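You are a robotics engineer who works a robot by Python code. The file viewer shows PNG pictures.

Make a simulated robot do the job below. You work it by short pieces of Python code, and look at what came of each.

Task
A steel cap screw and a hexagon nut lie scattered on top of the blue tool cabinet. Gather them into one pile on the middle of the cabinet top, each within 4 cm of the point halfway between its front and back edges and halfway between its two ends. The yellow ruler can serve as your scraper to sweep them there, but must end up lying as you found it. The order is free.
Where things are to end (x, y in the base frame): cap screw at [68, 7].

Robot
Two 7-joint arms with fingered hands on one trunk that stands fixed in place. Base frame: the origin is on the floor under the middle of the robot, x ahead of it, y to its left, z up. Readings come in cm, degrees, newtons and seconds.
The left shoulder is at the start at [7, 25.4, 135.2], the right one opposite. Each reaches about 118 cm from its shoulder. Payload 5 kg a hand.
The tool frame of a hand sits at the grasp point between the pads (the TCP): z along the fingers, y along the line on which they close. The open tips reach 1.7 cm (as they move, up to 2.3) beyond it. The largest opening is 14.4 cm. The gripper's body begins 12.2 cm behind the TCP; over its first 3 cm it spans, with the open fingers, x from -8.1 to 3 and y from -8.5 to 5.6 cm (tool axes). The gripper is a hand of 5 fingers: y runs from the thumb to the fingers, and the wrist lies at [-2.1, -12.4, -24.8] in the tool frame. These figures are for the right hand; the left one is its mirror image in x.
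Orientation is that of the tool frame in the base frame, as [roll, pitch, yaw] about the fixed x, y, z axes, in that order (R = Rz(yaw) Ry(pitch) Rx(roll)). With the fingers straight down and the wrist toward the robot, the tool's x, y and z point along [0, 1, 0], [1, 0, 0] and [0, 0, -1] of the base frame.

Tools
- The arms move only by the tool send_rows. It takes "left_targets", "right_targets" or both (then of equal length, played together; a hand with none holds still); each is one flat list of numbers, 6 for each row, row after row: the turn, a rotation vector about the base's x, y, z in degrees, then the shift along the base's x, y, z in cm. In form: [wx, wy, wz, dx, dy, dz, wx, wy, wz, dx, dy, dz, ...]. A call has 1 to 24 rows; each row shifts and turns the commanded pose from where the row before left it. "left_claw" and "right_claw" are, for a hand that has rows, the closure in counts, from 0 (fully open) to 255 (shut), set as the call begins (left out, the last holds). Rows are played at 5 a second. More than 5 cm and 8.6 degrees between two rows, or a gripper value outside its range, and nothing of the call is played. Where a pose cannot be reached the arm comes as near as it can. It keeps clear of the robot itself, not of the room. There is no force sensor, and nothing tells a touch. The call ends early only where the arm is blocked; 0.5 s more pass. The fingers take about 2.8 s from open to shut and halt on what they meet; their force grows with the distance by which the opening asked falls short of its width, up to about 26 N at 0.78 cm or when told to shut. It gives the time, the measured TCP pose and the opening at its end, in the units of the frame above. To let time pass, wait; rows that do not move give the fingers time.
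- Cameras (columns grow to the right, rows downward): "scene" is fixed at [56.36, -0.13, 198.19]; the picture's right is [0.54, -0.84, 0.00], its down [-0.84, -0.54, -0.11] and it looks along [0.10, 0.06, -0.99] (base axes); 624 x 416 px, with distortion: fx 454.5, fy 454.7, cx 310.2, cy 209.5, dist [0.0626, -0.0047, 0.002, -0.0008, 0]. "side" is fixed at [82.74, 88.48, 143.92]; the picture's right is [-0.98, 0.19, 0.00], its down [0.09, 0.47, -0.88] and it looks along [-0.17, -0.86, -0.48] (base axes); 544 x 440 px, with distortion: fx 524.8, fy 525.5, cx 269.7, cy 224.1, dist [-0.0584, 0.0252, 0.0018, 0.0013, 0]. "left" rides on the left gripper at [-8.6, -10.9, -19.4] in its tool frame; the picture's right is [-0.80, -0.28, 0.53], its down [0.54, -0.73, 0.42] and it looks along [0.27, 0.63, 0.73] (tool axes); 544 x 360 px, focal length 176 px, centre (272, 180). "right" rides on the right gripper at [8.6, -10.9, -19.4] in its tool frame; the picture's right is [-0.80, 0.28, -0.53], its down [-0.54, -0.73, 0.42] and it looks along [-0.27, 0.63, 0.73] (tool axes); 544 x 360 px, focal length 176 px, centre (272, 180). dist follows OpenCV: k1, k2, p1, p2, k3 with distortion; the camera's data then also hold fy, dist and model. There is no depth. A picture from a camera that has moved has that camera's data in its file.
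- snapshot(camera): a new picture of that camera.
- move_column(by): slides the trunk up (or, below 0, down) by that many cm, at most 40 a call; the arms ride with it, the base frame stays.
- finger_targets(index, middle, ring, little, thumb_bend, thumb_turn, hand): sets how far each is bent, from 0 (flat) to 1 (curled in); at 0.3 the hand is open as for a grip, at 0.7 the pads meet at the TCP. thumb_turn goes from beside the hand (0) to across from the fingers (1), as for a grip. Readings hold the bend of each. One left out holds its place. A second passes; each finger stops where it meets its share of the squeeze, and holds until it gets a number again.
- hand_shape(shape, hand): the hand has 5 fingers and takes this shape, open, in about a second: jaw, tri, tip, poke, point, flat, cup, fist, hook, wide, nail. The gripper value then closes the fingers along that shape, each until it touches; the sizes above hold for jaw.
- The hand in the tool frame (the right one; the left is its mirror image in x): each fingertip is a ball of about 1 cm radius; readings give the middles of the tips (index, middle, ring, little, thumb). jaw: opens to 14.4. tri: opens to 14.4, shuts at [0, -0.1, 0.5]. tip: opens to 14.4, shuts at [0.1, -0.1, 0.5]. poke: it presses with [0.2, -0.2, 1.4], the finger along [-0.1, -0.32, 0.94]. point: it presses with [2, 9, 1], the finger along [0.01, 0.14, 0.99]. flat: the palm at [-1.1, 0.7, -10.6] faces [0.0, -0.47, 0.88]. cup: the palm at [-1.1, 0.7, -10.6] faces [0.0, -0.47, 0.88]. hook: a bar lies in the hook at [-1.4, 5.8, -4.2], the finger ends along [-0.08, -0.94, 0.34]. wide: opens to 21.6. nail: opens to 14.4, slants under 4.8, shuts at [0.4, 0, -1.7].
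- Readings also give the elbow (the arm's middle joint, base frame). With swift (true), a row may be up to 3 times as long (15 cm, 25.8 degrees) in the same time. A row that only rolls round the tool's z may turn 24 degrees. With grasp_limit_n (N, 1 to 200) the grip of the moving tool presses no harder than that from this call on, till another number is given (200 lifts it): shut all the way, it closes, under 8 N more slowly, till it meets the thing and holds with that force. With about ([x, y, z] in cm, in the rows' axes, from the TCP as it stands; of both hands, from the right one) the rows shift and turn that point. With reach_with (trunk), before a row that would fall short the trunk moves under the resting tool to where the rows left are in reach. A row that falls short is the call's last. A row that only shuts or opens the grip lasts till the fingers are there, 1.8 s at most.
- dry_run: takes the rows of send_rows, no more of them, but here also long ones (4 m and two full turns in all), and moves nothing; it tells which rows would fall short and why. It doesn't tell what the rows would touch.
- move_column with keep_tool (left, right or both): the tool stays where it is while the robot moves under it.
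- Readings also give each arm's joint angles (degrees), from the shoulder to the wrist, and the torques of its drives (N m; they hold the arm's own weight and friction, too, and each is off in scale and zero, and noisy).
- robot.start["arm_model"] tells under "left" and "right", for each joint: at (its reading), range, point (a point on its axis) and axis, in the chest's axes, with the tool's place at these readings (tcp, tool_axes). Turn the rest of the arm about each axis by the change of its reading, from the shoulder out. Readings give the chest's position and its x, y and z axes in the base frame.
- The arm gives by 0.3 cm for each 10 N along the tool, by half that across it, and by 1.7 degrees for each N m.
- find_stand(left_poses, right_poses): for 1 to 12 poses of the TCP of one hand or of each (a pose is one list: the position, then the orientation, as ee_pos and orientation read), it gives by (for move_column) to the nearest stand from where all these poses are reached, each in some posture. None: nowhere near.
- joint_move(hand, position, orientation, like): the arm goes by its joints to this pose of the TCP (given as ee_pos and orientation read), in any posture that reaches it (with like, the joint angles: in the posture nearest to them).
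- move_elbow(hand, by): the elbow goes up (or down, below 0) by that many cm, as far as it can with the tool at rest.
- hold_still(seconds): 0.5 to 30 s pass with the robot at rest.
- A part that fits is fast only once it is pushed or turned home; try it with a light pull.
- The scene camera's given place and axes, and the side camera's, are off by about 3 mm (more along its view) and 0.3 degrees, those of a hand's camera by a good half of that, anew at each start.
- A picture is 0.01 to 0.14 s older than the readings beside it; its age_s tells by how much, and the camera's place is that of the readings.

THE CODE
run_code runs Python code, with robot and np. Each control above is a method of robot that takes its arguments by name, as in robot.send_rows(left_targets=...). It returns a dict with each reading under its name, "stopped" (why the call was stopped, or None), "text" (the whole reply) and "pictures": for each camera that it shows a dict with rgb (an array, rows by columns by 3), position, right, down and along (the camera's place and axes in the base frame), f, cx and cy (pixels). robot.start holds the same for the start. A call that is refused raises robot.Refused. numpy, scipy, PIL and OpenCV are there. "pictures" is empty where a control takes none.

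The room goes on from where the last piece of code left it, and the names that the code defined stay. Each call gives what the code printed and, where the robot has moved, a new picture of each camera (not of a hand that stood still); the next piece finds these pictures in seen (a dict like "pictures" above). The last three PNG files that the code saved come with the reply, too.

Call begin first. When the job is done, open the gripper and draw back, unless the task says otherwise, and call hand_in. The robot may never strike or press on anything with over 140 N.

Request:
begin()

```text
The code runs in /workdir/runs/start0.
time: 0.0
left_ee_pos: [64.3, 43.28, 113.35]
left_orientation: [180.0, 0.1, 90.0]
left_grip_width: 14.37
left_shape: jaw
left_bend: [0.3, 0.3, 0.3, 0.3, 0.3, 0.97]
left_fingertips: [[-0.98, 8.13, 0.51], [1.58, 8.22, 0.55], [3.84, 8.29, 0.01], [6.07, 7.97, -2.61], [0.03, -8.29, 0.34]]
left_joint angles: [29.3, 68.0, -13.9, 124.0, 59.5, -85.1, 36.5]
left_joint torques: [27.32, 22.66, 17.19, 5.13, -1.31, 2.1, 0.08]
left_elbow: [18.96, 68.34, 120.99]
right_ee_pos: [75.68, -20.6, 113.61]
right_orientation: [-179.8, 0.2, 89.9]
right_grip_width: 14.37
right_shape: jaw
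right_bend: [0.3, 0.3, 0.3, 0.3, 0.3, 0.97]
right_fingertips: [[0.91, 8.11, 0.52], [-1.63, 8.17, 0.62], [-3.98, 8.28, -0.04], [-6.06, 7.99, -2.6], [0.02, -8.34, 0.28]]
right_joint angles: [60.6, 41.6, -47.3, 112.7, 45.1, -95.7, 50.1]
right_joint torques: [40.67, 6.43, 19.63, 2.48, -2.17, 1.43, 0.42]
right_elbow: [40.28, -54.4, 119.28]
trunk travel left (down, up): [-45.0, 49.0]
chest position: [0.69, 0.15, 135.26]
chest axes: [[1.0, 0.0, -0.0051], [0.0, 1.0, -0.001], [0.0051, 0.001, 1.0]]
at 0 s; pictures: scene, right, left, side
```

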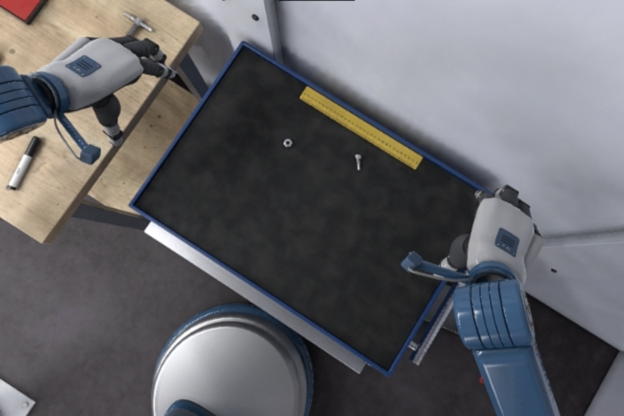

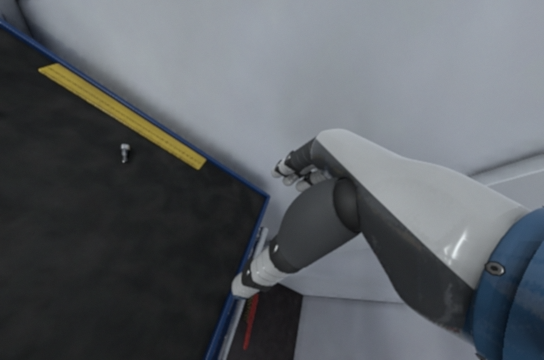

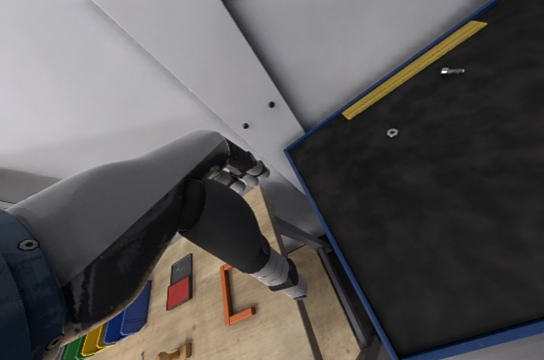

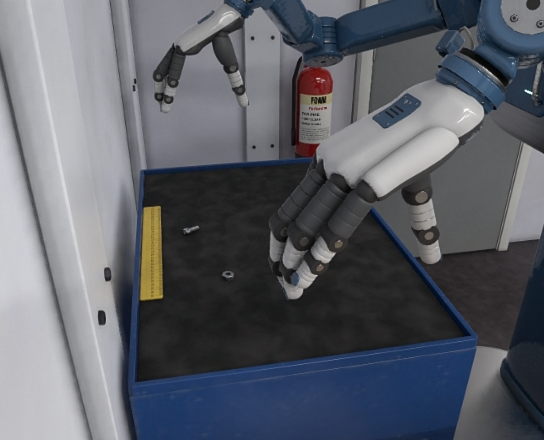

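```python
import cv2, json
from PIL import Image
S=robot.start
print(S.keys())
for k,p in S['pictures'].items():
    print(k,{a:(b if a!='rgb' else b.shape) for a,b in p.items()})
print(S['arm_model'])
def crop(p,x0,y0,x1,y1,s,name):
    im=Image.fromarray(p['rgb'][y0:y1,x0:x1]).resize(((x1-x0)*s,(y1-y0)*s),Image.BICUBIC); im.save(name)
P=S['pictures']
crop(P['scene'],110,20,510,400,3,'a.png')
crop(P['side'],110,140,500,420,3,'b.png')
crop(P['scene'],270,70,440,190,7,'c.png')
```

```text
dict_keys(['stopped', 'text', 'time', 'left_ee_pos', 'left_orientation', 'left_grip_width', 'left_shape', 'left_bend', 'left_fingertips', 'left_joint angles', 'left_joint torques', 'left_elbow', 'right_ee_pos', 'right_orientation', 'right_grip_width', 'right_shape', 'right_bend', 'right_fingertips', 'right_joint angles', 'right_joint torques', 'right_elbow', 'trunk travel left (down, up)', 'chest position', 'chest axes', 'pictures', 'arm_model'])
scene {'position': array([ 5.6360e+01, -1.3000e-01,  1.9819e+02]), 'right': array([ 0.5388, -0.8425,  0.    ]), 'down': array([-0.8369, -0.5352, -0.1149]), 'along': array([ 0.0968,  0.0619, -0.9934]), 'f': 454.5, 'cx': 310.2, 'cy': 209.5, 'fy': 454.7, 'dist': array([ 0.0626, -0.0047,  0.002 , -0.0008,  0.    ]), 'model': 'radial', 'age_s': 0.098, 'rgb': (416, 624, 3)}
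right {'position': array([ 65.  , -12.14, 132.94]), 'right': array([ 0.2853, -0.7956,  0.5344]), 'down': array([-0.7254, -0.5436, -0.422 ]), 'along': array([ 0.6263, -0.2673, -0.7323]), 'f': 176.4, 'cx': 272.0, 'cy': 180.0, 'age_s': 0.055, 'rgb': (360, 544, 3)}
left {'position': array([ 53.55,  34.82, 132.87]), 'right': array([-0.2846, -0.7968, -0.533 ]), 'down': array([-0.7257,  0.5424, -0.4233]), 'along': array([ 0.6264,  0.2663, -0.7326]), 'f': 176.4, 'cx': 272.0, 'cy': 180.0, 'age_s': 0.037, 'rgb': (360, 544, 3)}
side {'position': array([ 82.74,  88.48, 143.92]), 'right': array([-0.9821,  0.1882,  0.    ]), 'down': array([ 0.0903,  0.4713, -0.8773]), 'along': array([-0.1651, -0.8616, -0.4799]), 'f': 524.8, 'cx': 269.7, 'cy': 224.1, 'fy': 525.5, 'dist': array([-0.0584,  0.0252,  0.0018,  0.0013,  0.    ]), 'model': 'radial', 'age_s': 0.056, 'rgb': (440, 544, 3)}
{'left': {'at': [29.27, 68.01, -13.85, 123.97, 59.52, -85.06, 36.51], 'range': [[-66.0, 170.0], [-23.0, 147.0], [-147.0, 147.0], [2.0, 144.0], [-164.0, 164.0], [-115.0, 115.0], [-172.0, 172.0]], 'point': [[6.31, 17.03, 0.09], [6.31, 25.24, 0.1], [8.91, 38.26, -4.46], [18.31, 68.33, -14.09], [30.23, 62.66, -8.69], [50.44, 45.25, 3.6], [53.79, 45.25, -0.76]], 'axis': [[0.0, -1.0, -0.001], [0.8698, -0.0005, 0.4933], [-0.1847, -0.9276, 0.3247], [0.2359, -0.3626, -0.9016], [-0.688, 0.5929, -0.4184], [-0.4718, -0.8036, -0.3629], [-0.6086, -0.001, 0.7935]], 'slides': [False, False, False, False, False, False, False], 'tcp': [63.09, 43.14, -21.12], 'tool_axes': [[-0.0004, 1.0, 0.0009], [1.0, 0.0004, 0.0085], [0.0085, 0.0009, -1.0]]}, 'right': {'at': [60.56, 41.62, -47.3, 112.68, 45.07, -95.68, 50.07], 'range': [[-66.0, 170.0], [-23.0, 147.0], [-147.0, 147.0], [2.0, 144.0], [-164.0, 164.0], [-115.0, 115.0], [-172.0, 172.0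]], 'point': [[6.31, -17.3, 0.06], [6.31, -25.51, 0.05], [15.48, -34.83, -5.07], [39.53, -54.64, -15.77], [48.84, -45.51, -10.0], [61.95, -23.11, 3.75], [65.3, -23.11, -0.61]], 'axis': [[0.0, -1.0, -0.001], [-0.4871, 0.0009, -0.8733], [0.6529, -0.6638, -0.3648], [-0.0354, -0.5078, 0.8607], [0.4463, 0.7626, 0.4683], [0.6081, -0.6423, 0.4665], [0.6091, 0.0006, -0.7931]], 'slides': [False, False, False, False, False, False, False], 'tcp': [74.61, -20.96, -20.95], 'tool_axes': [[0.0001, 1.0, 0.0008], [1.0, -0.0001, 0.0091], [0.0091, 0.0008, -1.0]]}}
at 0 s; pictures: a.png, b.png, c.png
```

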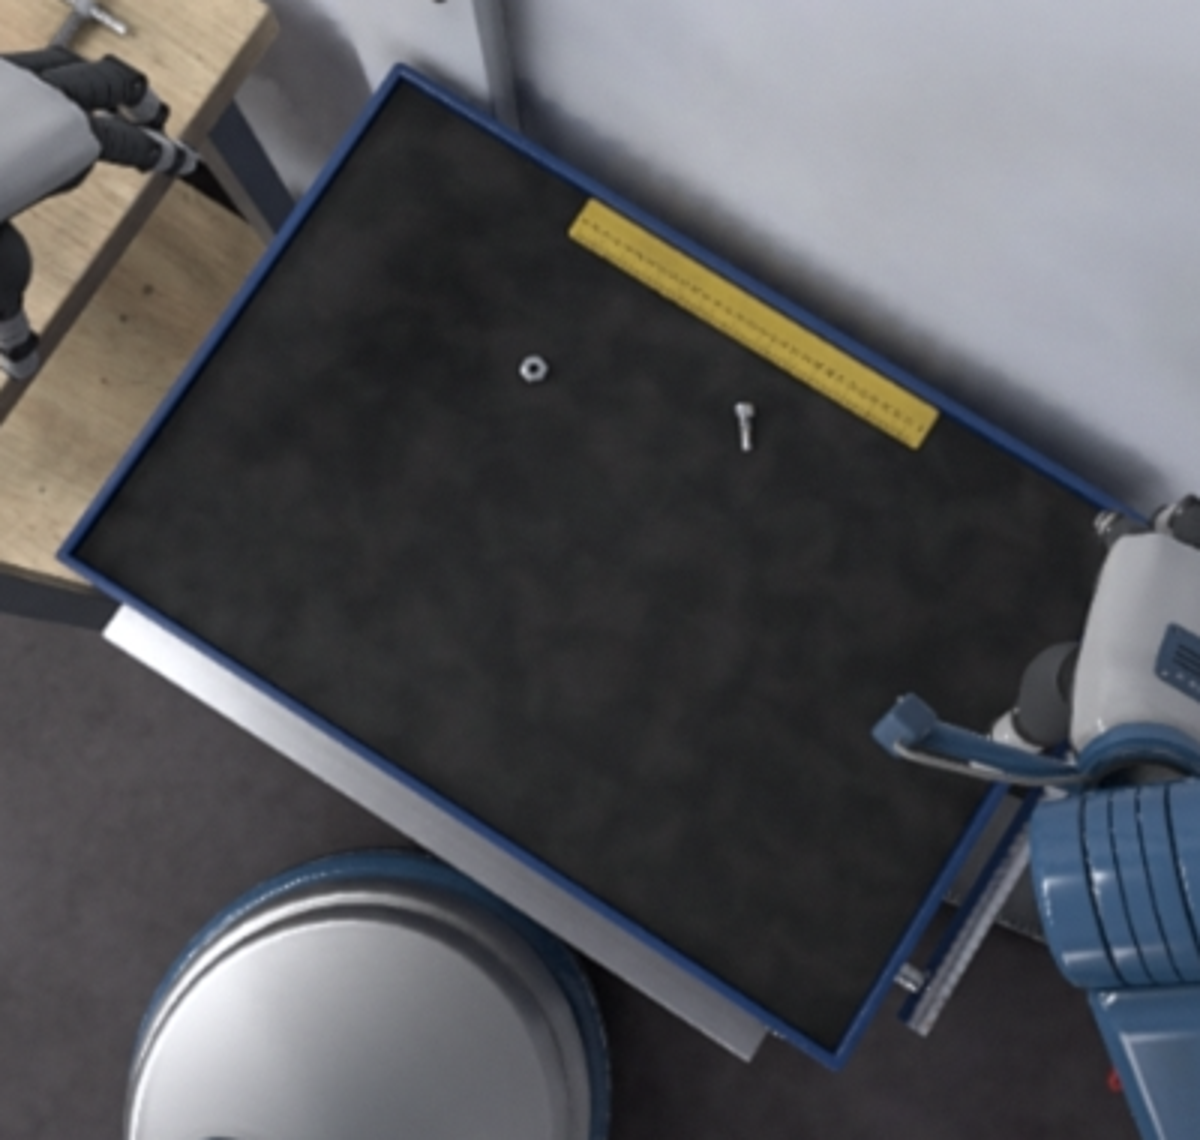

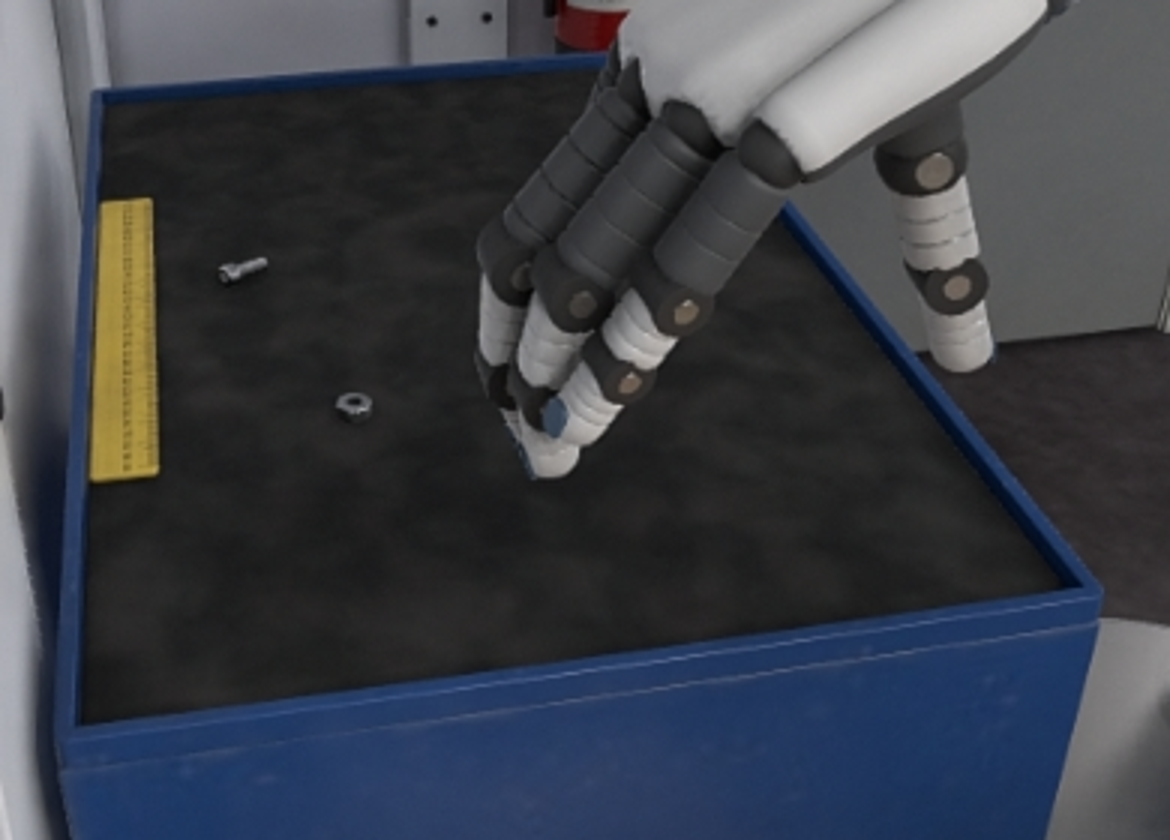

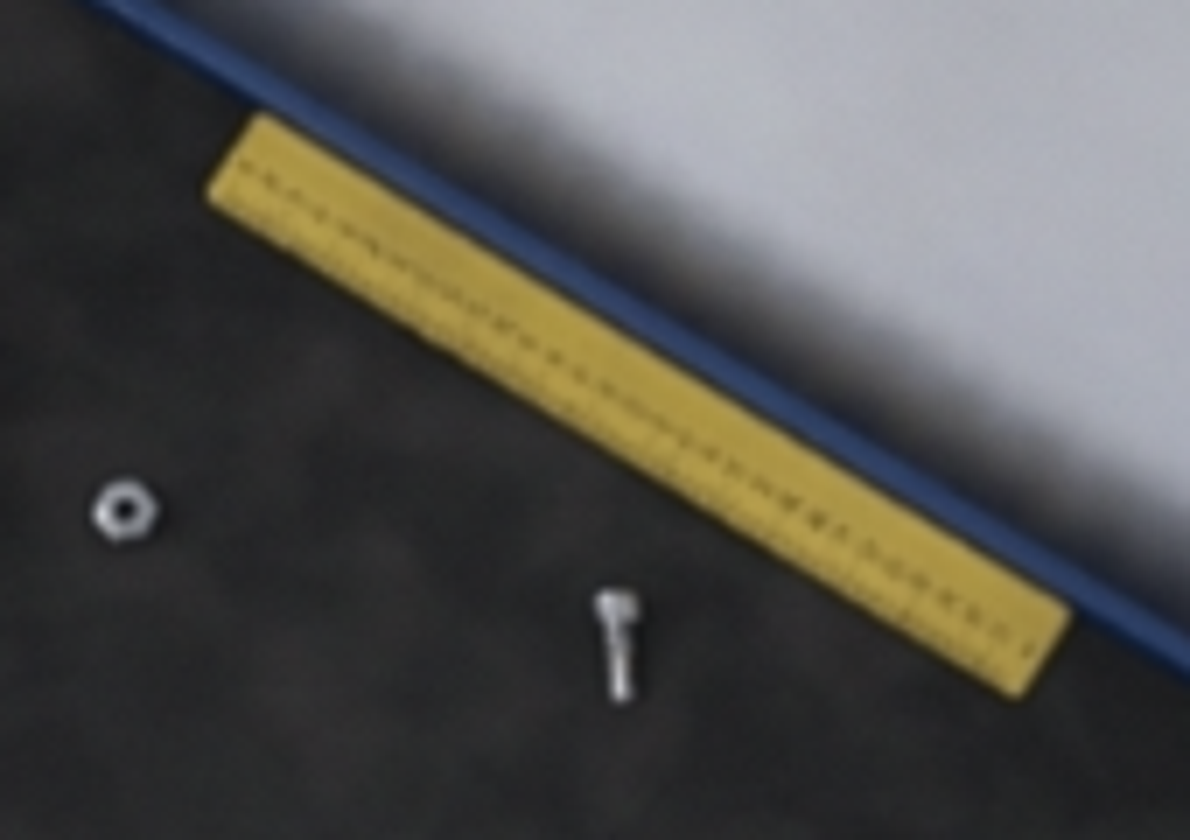

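```python
np.set_printoptions(precision=2,suppress=True,linewidth=150)
def ray(p,u,v):
    K=np.array([[p['f'],0,p['cx']],[0,p.get('fy',p['f']),p['cy']],[0,0,1.]])
    d=p.get('dist',None)
    if d is None: x,y=(u-p['cx'])/p['f'],(v-p['cy'])/p['f']
    else: x,y=cv2.undistortPoints(np.array([[[u,v]]],float),K,np.array(d,float))[0,0]
    r=x*np.array(p['right'])+y*np.array(p['down'])+np.array(p['along'])
    return np.array(p['position'],float),r/np.linalg.norm(r)
def onz(p,u,v,z):
    o,r=ray(p,u,v); return o+r*(z-o[2])/r[2]
def tri(obs):
    A=np.zeros((3,3));b=np.zeros(3);rs=[]
    for p,u,v in obs:
        o,r=ray(p,u,v);M=np.eye(3)-np.outer(r,r);A+=M;b+=M@o;rs.append((o,M))
    X=np.linalg.solve(A,b)
    return X,np.array([np.linalg.norm(M@(X-o)) for o,M in rs])
def proj(p,X):
    X=np.array(X,float)-p['position']
    c=np.array([X@p['right'],X@p['down'],X@p['along']])
    K=np.array([[p['f'],0,p['cx']],[0,p.get('fy',p['f']),p['cy']],[0,0,1.]])
    d=np.array(p.get('dist',np.zeros(5)),float)
    return cv2.projectPoints(c.reshape(1,3),np.zeros(3),np.zeros(3),K,d)[0].ravel()
sc,sd=P['scene'],P['side']
A=lambda u,v:(sc,110+(u+.5)/3-.5,20+(v+.5)/3-.5)
B=lambda u,v:(sd,110+(u+.5)/3-.5,140+(v+.5)/3-.5)
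C=lambda u,v:(sc,270+(u+.5)/7-.5,70+(v+.5)/7-.5)
print('nut',tri([C(126,510),B(354,404),(P['left'],392,132)]))
print('screw head',tri([C(617,604),B(228,273)]))
print('screw tip',tri([C(622,700),B(266,263)]))
print('ruler LF',tri([C(204,195),B(159,474)]))
print('ruler LB',tri([C(259,111),B(90,480)]))
print('ruler RF',tri([C(1018,702),B(152,198)]))
print('ruler RB',tri([C(1073,612),B(101,202)]))
print('cab LB',tri([A(397,63),B(60,735)]))
print('cab LF',tri([A(57,555),B(1103,590)]))
crop(P['left'],270,0,544,180,4,'a.png')
crop(P['right'],0,20,290,230,4,'b.png')
crop(P['side'],125,190,255,320,8,'c.png')
```

```text
nut (array([76.45, 19.07, 96.87]), array([0.24, 0.2 , 0.31]))
screw head (array([82.24,  3.71, 96.99]), array([0.12, 0.12]))
screw tip (array([79.81,  1.9 , 96.44]), array([0.08, 0.08]))
ruler LF (array([86.73, 22.55, 96.29]), array([0.14, 0.14]))
ruler LB (array([90.12, 22.54, 96.38]), array([0.12, 0.12]))
ruler RF (array([86.73, -8.96, 96.26]), array([0.05, 0.05]))
ruler RB (array([90.16, -8.91, 96.33]), array([0.1, 0.1]))
cab LB (array([90.77, 40.67, 97.22]), array([0.1, 0.1]))
cab LF (array([45.37, 40.68, 97.28]), array([0.11, 0.11]))
at 0 s; pictures: a.png, b.png, c.png
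```

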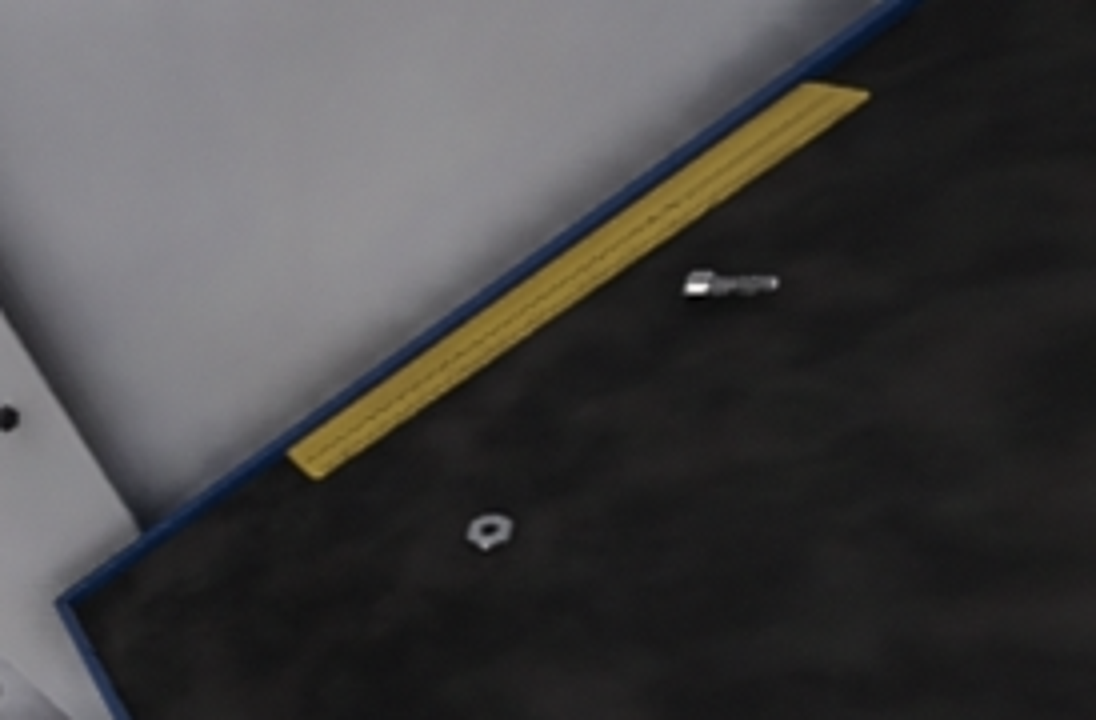

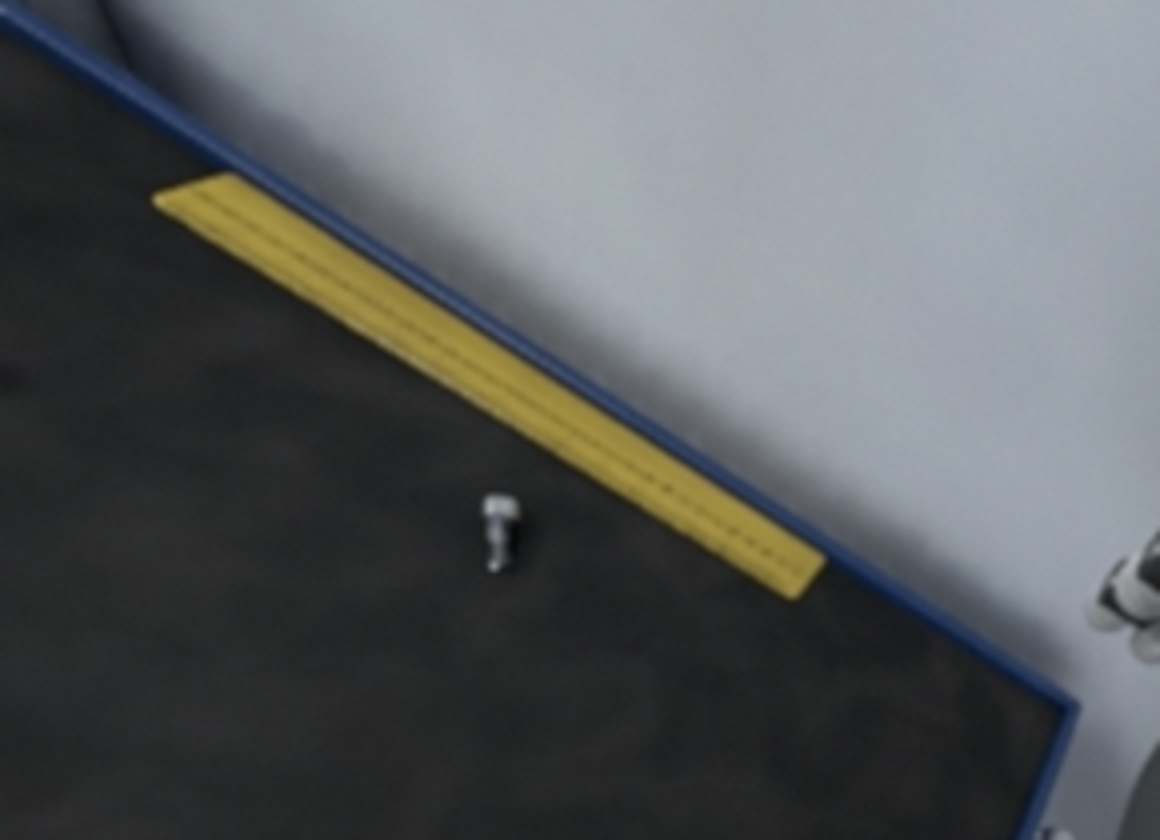

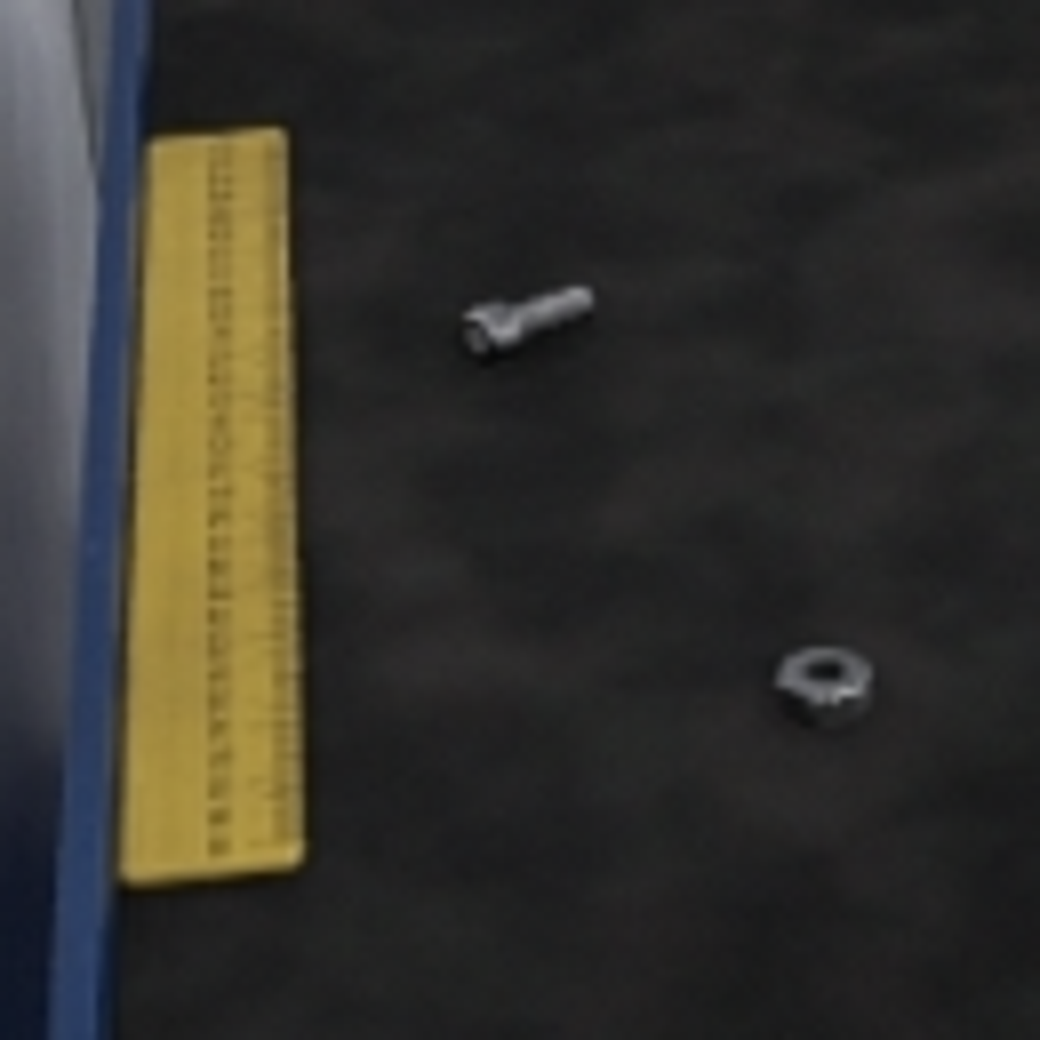

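```python
def projN(p,X):
    X=np.array(X,float).reshape(-1,3)-p['position']
    c=np.stack([X@p['right'],X@p['down'],X@p['along']],1)
    x,y=c[:,0]/c[:,2],c[:,1]/c[:,2]
    k1,k2,p1,p2,k3=p.get('dist',np.zeros(5))
    r2=x*x+y*y; g=1+k1*r2+k2*r2*r2+k3*r2**3
    xd=x*g+2*p1*x*y+p2*(r2+2*x*x); yd=y*g+p1*(r2+2*y*y)+2*p2*x*y
    return np.stack([p['f']*xd+p['cx'],p.get('fy',p['f'])*yd+p['cy']],1)
def rect(p,z,x0,x1,y0,y1,s,name=None,grid=5,gain=1.0):
    # image: up = +x, left = +y
    H,W=int((x1-x0)*s),int((y1-y0)*s)
    xs=x1-(np.arange(H)+.5)/s; ys=y1-(np.arange(W)+.5)/s
    XX,YY=np.meshgrid(xs,ys,indexing='ij')
    uv=projN(p,np.stack([XX,YY,np.full_like(XX,z)],-1)).reshape(H,W,2).astype(np.float32)
    im=cv2.remap(p['rgb'],uv[...,0],uv[...,1],cv2.INTER_CUBIC)
    im=(255*(im/255.)**(1/gain)).astype(np.uint8).copy()
    if grid:
        for x in np.arange(np.ceil(x0/grid)*grid,x1,grid):
            r=int((x1-x)*s); cv2.line(im,(0,r),(14,r),(255,0,0),1); cv2.putText(im,'%g'%x,(16,r+4),0,.45,(255,60,60),1)
            for y in np.arange(np.ceil(y0/grid)*grid,y1,grid):
                cv2.circle(im,(int((y1-y)*s),r),1,(0,255,0),-1)
        for y in np.arange(np.ceil(y0/grid)*grid,y1,grid):
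            c=int((y1-y)*s); cv2.line(im,(c,0),(c,14),(255,0,0),1); cv2.putText(im,'%g'%y,(c-8,28),0,.45,(255,60,60),1)
    if name: Image.fromarray(im).save(name)
    return im
rect(sc,97.2,40,100,-35,48,14,'a.png',gain=1.3)
ims=[rect(P[k],96.3,84,94,-12,26,30,grid=2,gain=1.3) for k in ['scene','side','left','right']]
Image.fromarray(np.vstack(ims)).save('b.png')
crop(P['side'],0,0,272,440,3,'c.png')
```

```text
at 0 s; pictures: a.png, b.png, c.png
```

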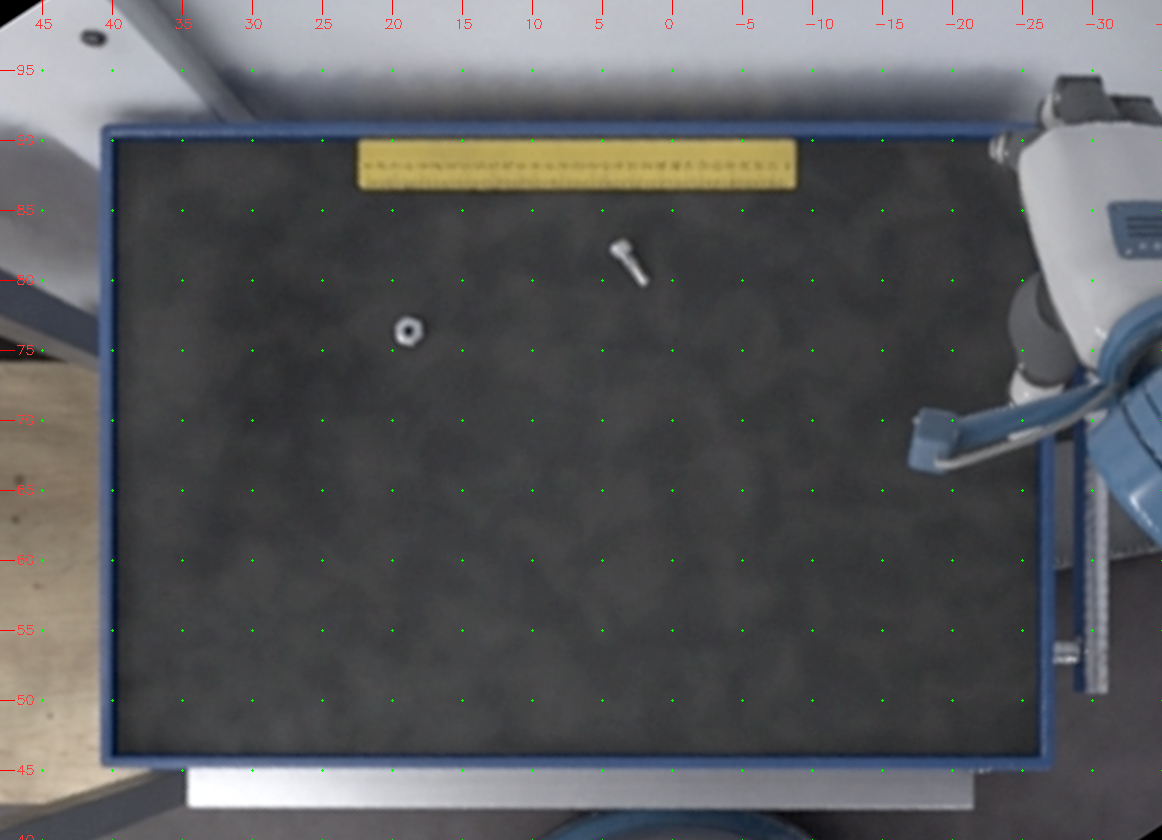

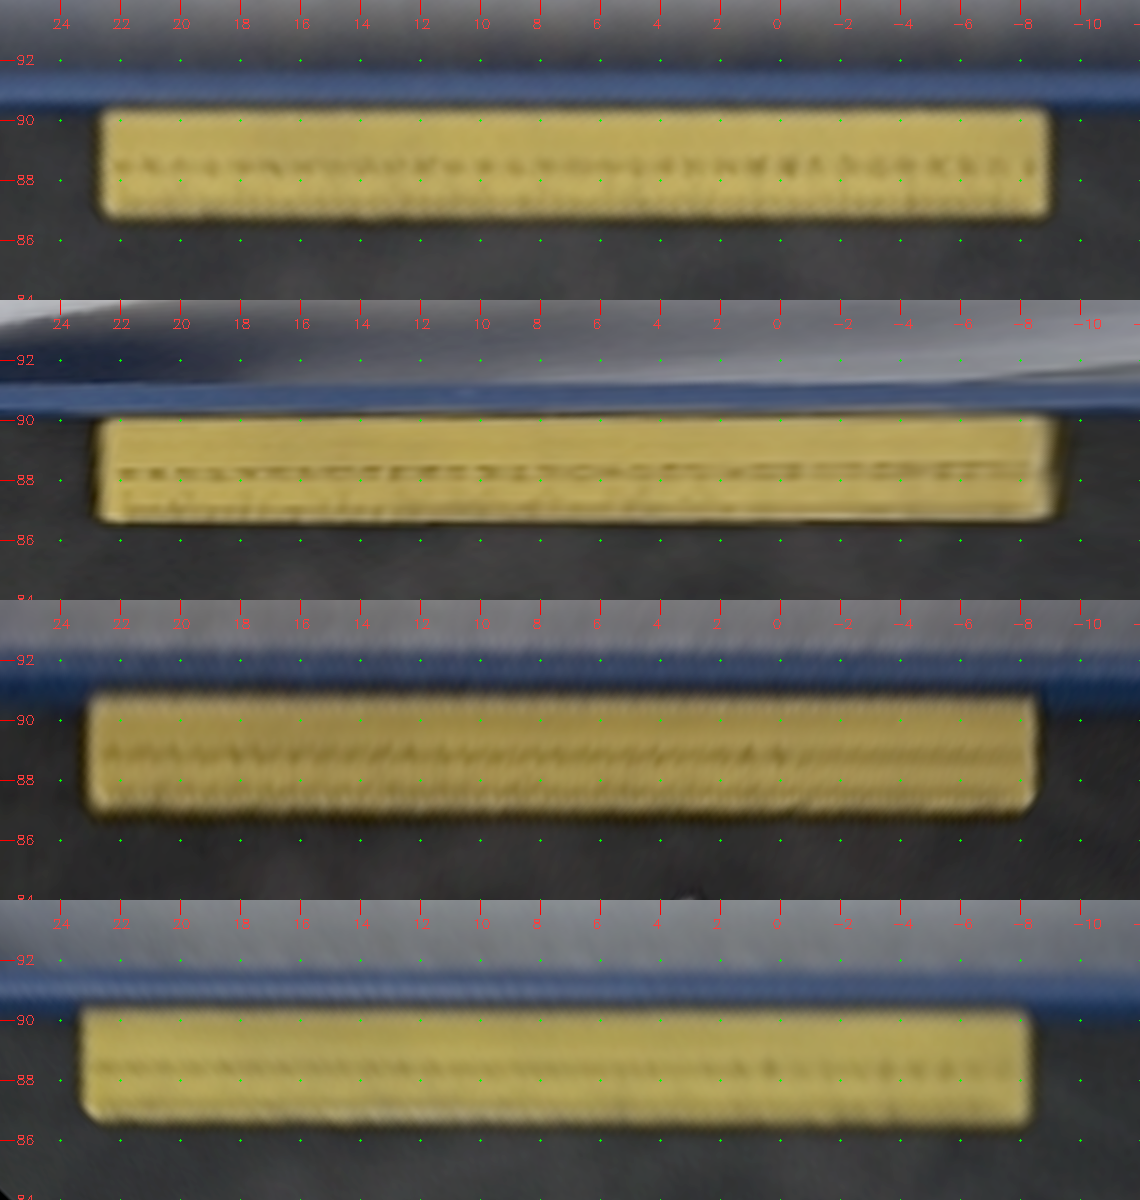

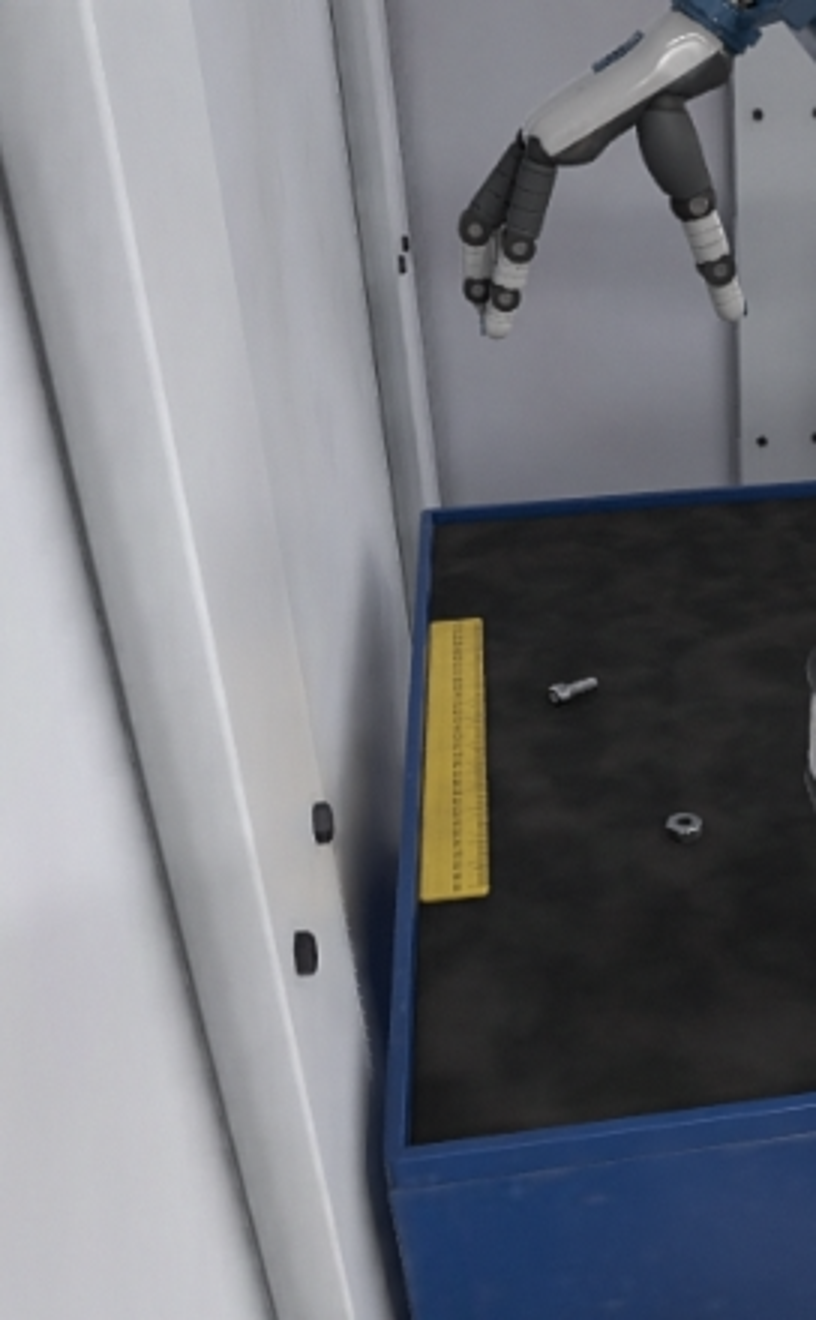

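```python
print(tri([(P['left'],246,126),(sd,101.5,317.5)]))
print(tri([(P['left'],271.5,104),(sd,107,274),(sc,255,17)]))
print(onz(sc,530,298,0),onz(sc,618,348,0))
print(onz(P['right'],303,294,0),onz(P['right'],295,358,0))
r=robot.hand_shape(shape='nail',hand='right')
print(r['text'])
```

```text
(array([ 91.68,  44.18, 110.34]), array([0.07, 0.07]))
(array([ 91.89,  36.1 , 110.31]), array([0.21, 0.2 , 0.21]))
[ 94.12 -86.3    0.  ] [  95.81 -125.39    0.  ]
[  95.3 -122.8    0. ] [  56.64 -124.45    0.  ]
time: 0.9
left_ee_pos: [64.27, 43.27, 113.31]
left_orientation: [-179.9, 0.1, 90.0]
left_grip_width: 14.37
left_shape: jaw
left_bend: [0.3, 0.3, 0.3, 0.3, 0.3, 0.97]
left_fingertips: [[-0.98, 8.13, 0.51], [1.58, 8.22, 0.55], [3.84, 8.29, 0.01], [6.07, 7.97, -2.61], [0.03, -8.29, 0.34]]
left_joint angles: [29.2, 68.0, -13.8, 124.0, 59.6, -85.0, 36.5]
left_joint torques: [26.81, 23.04, 17.31, 4.4, -1.47, 2.07, -0.01]
left_elbow: [18.99, 68.48, 121.03]
right_ee_pos: [75.78, -20.8, 113.5]
right_orientation: [-179.8, 0.3, 89.8]
right_grip_width: 14.0
right_shape: nail
right_bend: [0.32, 0.9, 0.94, 0.92, 0.31, 0.97]
right_fingertips: [[0.0, 7.64, 0.57], [-1.35, -0.51, -6.06], [-3.53, -0.97, -7.52], [-5.12, -1.27, -7.89], [0.02, -8.34, 0.28]]
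right_joint angles: [60.6, 41.6, -47.3, 112.7, 45.0, -95.8, 50.1]
right_joint torques: [39.97, 7.02, 18.21, 4.1, -1.8, 1.55, 0.33]
right_elbow: [40.16, -54.67, 119.36]
trunk travel left (down, up): [-45.0, 49.0]
chest position: [0.67, 0.15, 135.26]
chest axes: [[1.0, 0.0, -0.0049], [0.0, 1.0, -0.001], [0.0049, 0.001, 1.0]]
at 1 s; pictures: scene, right, side
```

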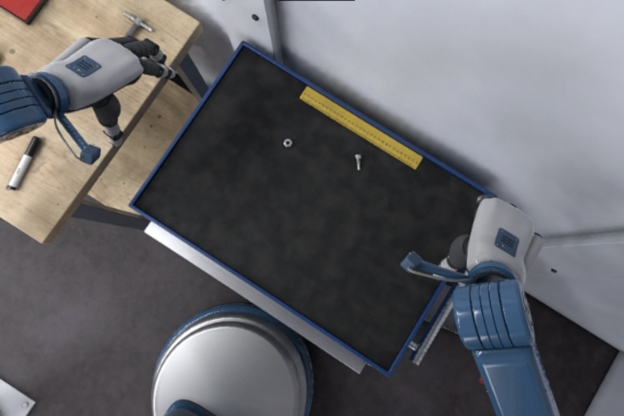

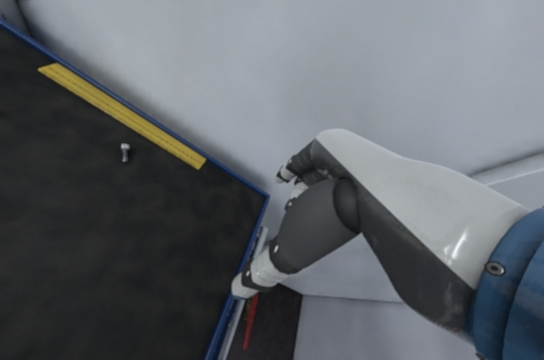

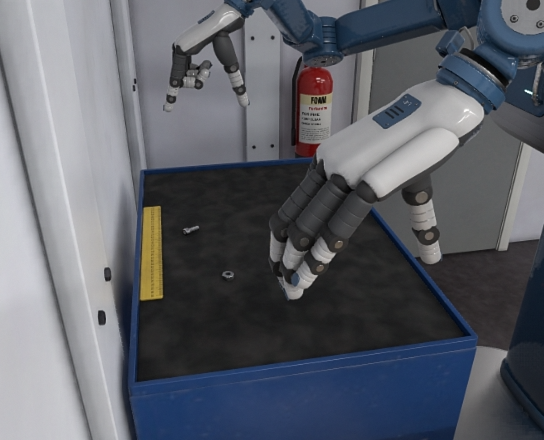

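```python
from scipy.spatial.transform import Rotation as Rot
last=r
def Rof(o): return Rot.from_euler('xyz',o,degrees=True)
R0=Rof([180,0,90])
def Rt(yaw=0,tilt=0):
    # tilt>0: top of the hand leans back toward the wrist side
    return Rot.from_euler('z',yaw,degrees=True)*Rot.from_euler('y',-tilt,degrees=True)*R0
def pose(h,r=None):
    r=r or last
    return np.array(r[h+'_ee_pos']),Rof(r[h+'_orientation'])
def rows_to(p0,Ra,p1,Rb,step=3.,astep=6.):
    d=np.array(p1,float)-p0; w=(Rb*Ra.inv()).as_rotvec(degrees=True)
    n=int(max(1,np.ceil(np.linalg.norm(d)/step),np.ceil(np.linalg.norm(w)/astep)))
    return [list(w/n)+list(d/n)]*n
def show(r,h):
    print('t',r['time'],'stop',r['stopped'],'pos',r[h+'_ee_pos'],'ori',r[h+'_orientation'],'w',r[h+'_grip_width'])
def full(r,h):
    show(r,h); print(' tips',r[h+'_fingertips'][0],r[h+'_fingertips'][4],'bend',r[h+'_bend'],'\n q',r[h+'_joint angles'],'tau',r[h+'_joint torques'],'elb',r[h+'_elbow'])
def send(h,rows,claw=None,**kw):
    global last
    for i in range(0,len(rows),24):
        a={h+'_targets':[float(v) for row in rows[i:i+24] for v in row]}
        if claw is not None: a[h+'_claw']=int(claw)
        last=robot.send_rows(**a,**kw)
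        if last['stopped']: print('STOPPED',last['stopped']); break
    return last
def goto(h,p,R=None,step=3.,astep=6.,claw=None,**kw):
    p0,Ra=pose(h)
    r=send(h,rows_to(p0,Ra,p,R if R is not None else Ra,step,astep),claw,**kw); show(r,h); return r
def dry(h,p,R):
    p0,Ra=pose(h)
    rows=rows_to(p0,Ra,p,R,5,8)
    return robot.dry_run(**{h+'_targets':[float(v) for row in rows for v in row]})['text']
print(dry('left',[46,48,122],R0))
print(dry('right',[76,7,106],R0))
print(dry('right',[88,7,98],Rt(0,18)))
print(dry('right',[80,20,98],Rt(55,0)))
print(dry('right',[70,5,98],Rt(-15,0)))
```

```text
every row is in reach
left fingertips at the last pose, as now bent (base frame): [[53.9, 47.1, 121.7], [54.0, 49.6, 121.6], [54.1, 51.9, 122.2], [53.8, 54.1, 124.8], [37.5, 48.0, 121.9]]
every row is in reach
right fingertips at the last pose, as now bent (base frame): [[83.5, 7.0, 105.5], [75.4, 5.6, 112.1], [74.9, 3.3, 113.7], [74.6, 1.7, 114.1], [67.6, 6.9, 105.8]]
every row is in reach
right fingertips at the last pose, as now bent (base frame): [[95.3, 7.0, 99.9], [85.5, 5.6, 103.7], [84.6, 3.3, 105.0], [84.2, 1.7, 105.3], [80.1, 6.9, 95.2]]
every row is in reach
right fingertips at the last pose, as now bent (base frame): [[84.2, 26.2, 97.5], [80.7, 18.7, 104.1], [82.3, 17.0, 105.7], [83.4, 15.8, 106.1], [75.1, 13.1, 97.8]]
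every row is in reach
right fingertips at the last pose, as now bent (base frame): [[77.2, 3.0, 97.5], [69.0, 3.8, 104.1], [67.9, 1.7, 105.7], [67.2, 0.3, 106.1], [61.8, 7.1, 97.8]]
at 1 s; pictures: scene, side
```

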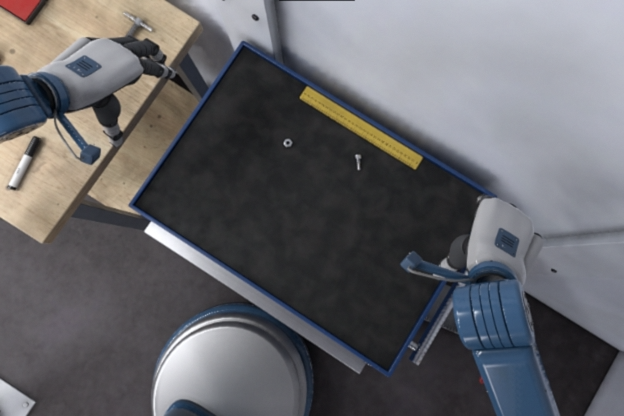

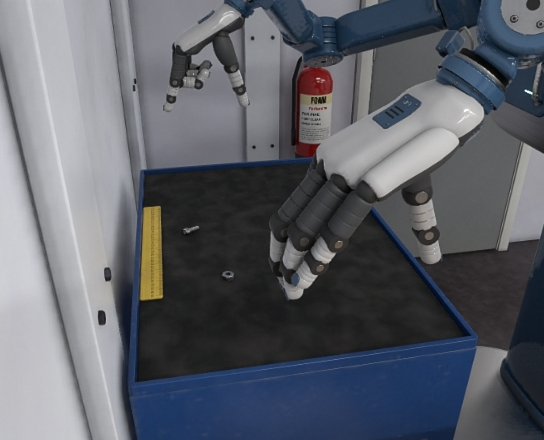

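```python
goto('left',[48,46,121],R0)
goto('right',[74,7,108],R0)
ims=[]
for c in [150,175,195,255]:
    r=send('right',[[0]*6]*6,claw=c); print(c); full(r,'right')
    p=robot.snapshot(camera='side')['pictures']['side']
    ims.append(cv2.resize(p['rgb'][60:230,160:330],None,fx=3.5,fy=3.5,interpolation=cv2.INTER_CUBIC))
Image.fromarray(np.vstack([np.hstack(ims[:2]),np.hstack(ims[2:])])).save('a.png')
```

```text
t 3.5 stop None pos [47.91, 45.92, 121.24] ori [180.0, 0.1, 90.0] w 14.38
t 6.6 stop None pos [73.89, 6.98, 108.12] ori [179.9, 0.0, 89.9] w 14.0
150
t 9.7 stop None pos [73.89, 6.97, 108.12] ori [180.0, 0.0, 89.9] w 5.78
 tips [-0.05, 4.03, -0.47] [0.0, -4.04, -0.66] bend [0.57, 0.93, 0.96, 0.97, 0.45, 1.0] 
 q [63.0, 13.4, -60.8, 102.9, 29.6, -102.8, 64.6] tau [42.94, -2.61, 16.72, 5.0, -2.14, 0.88, 0.46] elb [49.08, -33.26, 115.61]
175
t 11.7 stop None pos [73.89, 6.96, 108.11] ori [180.0, 0.0, 89.9] w 4.32
 tips [0.17, 3.33, -1.63] [0.28, -3.44, -1.69] bend [0.67, 0.93, 0.95, 0.96, 0.48, 1.0] 
 q [63.0, 13.4, -60.8, 102.9, 29.6, -102.8, 64.6] tau [42.85, -3.61, 17.78, 6.47, -2.28, 0.8, 0.45] elb [49.08, -33.26, 115.61]
195
t 13.5 stop None pos [73.89, 6.96, 108.11] ori [180.0, 0.0, 89.9] w 3.18
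 tips [0.31, 2.69, -1.64] [0.32, -2.8, -1.8] bend [0.71, 0.93, 0.95, 0.96, 0.48, 1.0] 
 q [63.0, 13.4, -60.8, 102.9, 29.6, -102.8, 64.6] tau [42.89, -1.67, 17.5, 5.78, -2.03, 0.8, 0.38] elb [49.08, -33.26, 115.61]
255
t 16.4 stop None pos [73.89, 6.96, 108.12] ori [180.0, 0.0, 89.9] w 0.0
 tips [0.58, 0.47, -1.63] [0.35, -0.91, -1.97] bend [0.76, 1.0, 1.0, 1.0, 0.57, 1.0] 
 q [63.0, 13.4, -60.8, 102.9, 29.6, -102.8, 64.6] tau [43.09, -1.55, 18.45, 5.44, -2.17, 0.75, 0.44] elb [49.08, -33.26, 115.61]
at 16 s; pictures: scene, right, left, side, a.png
```

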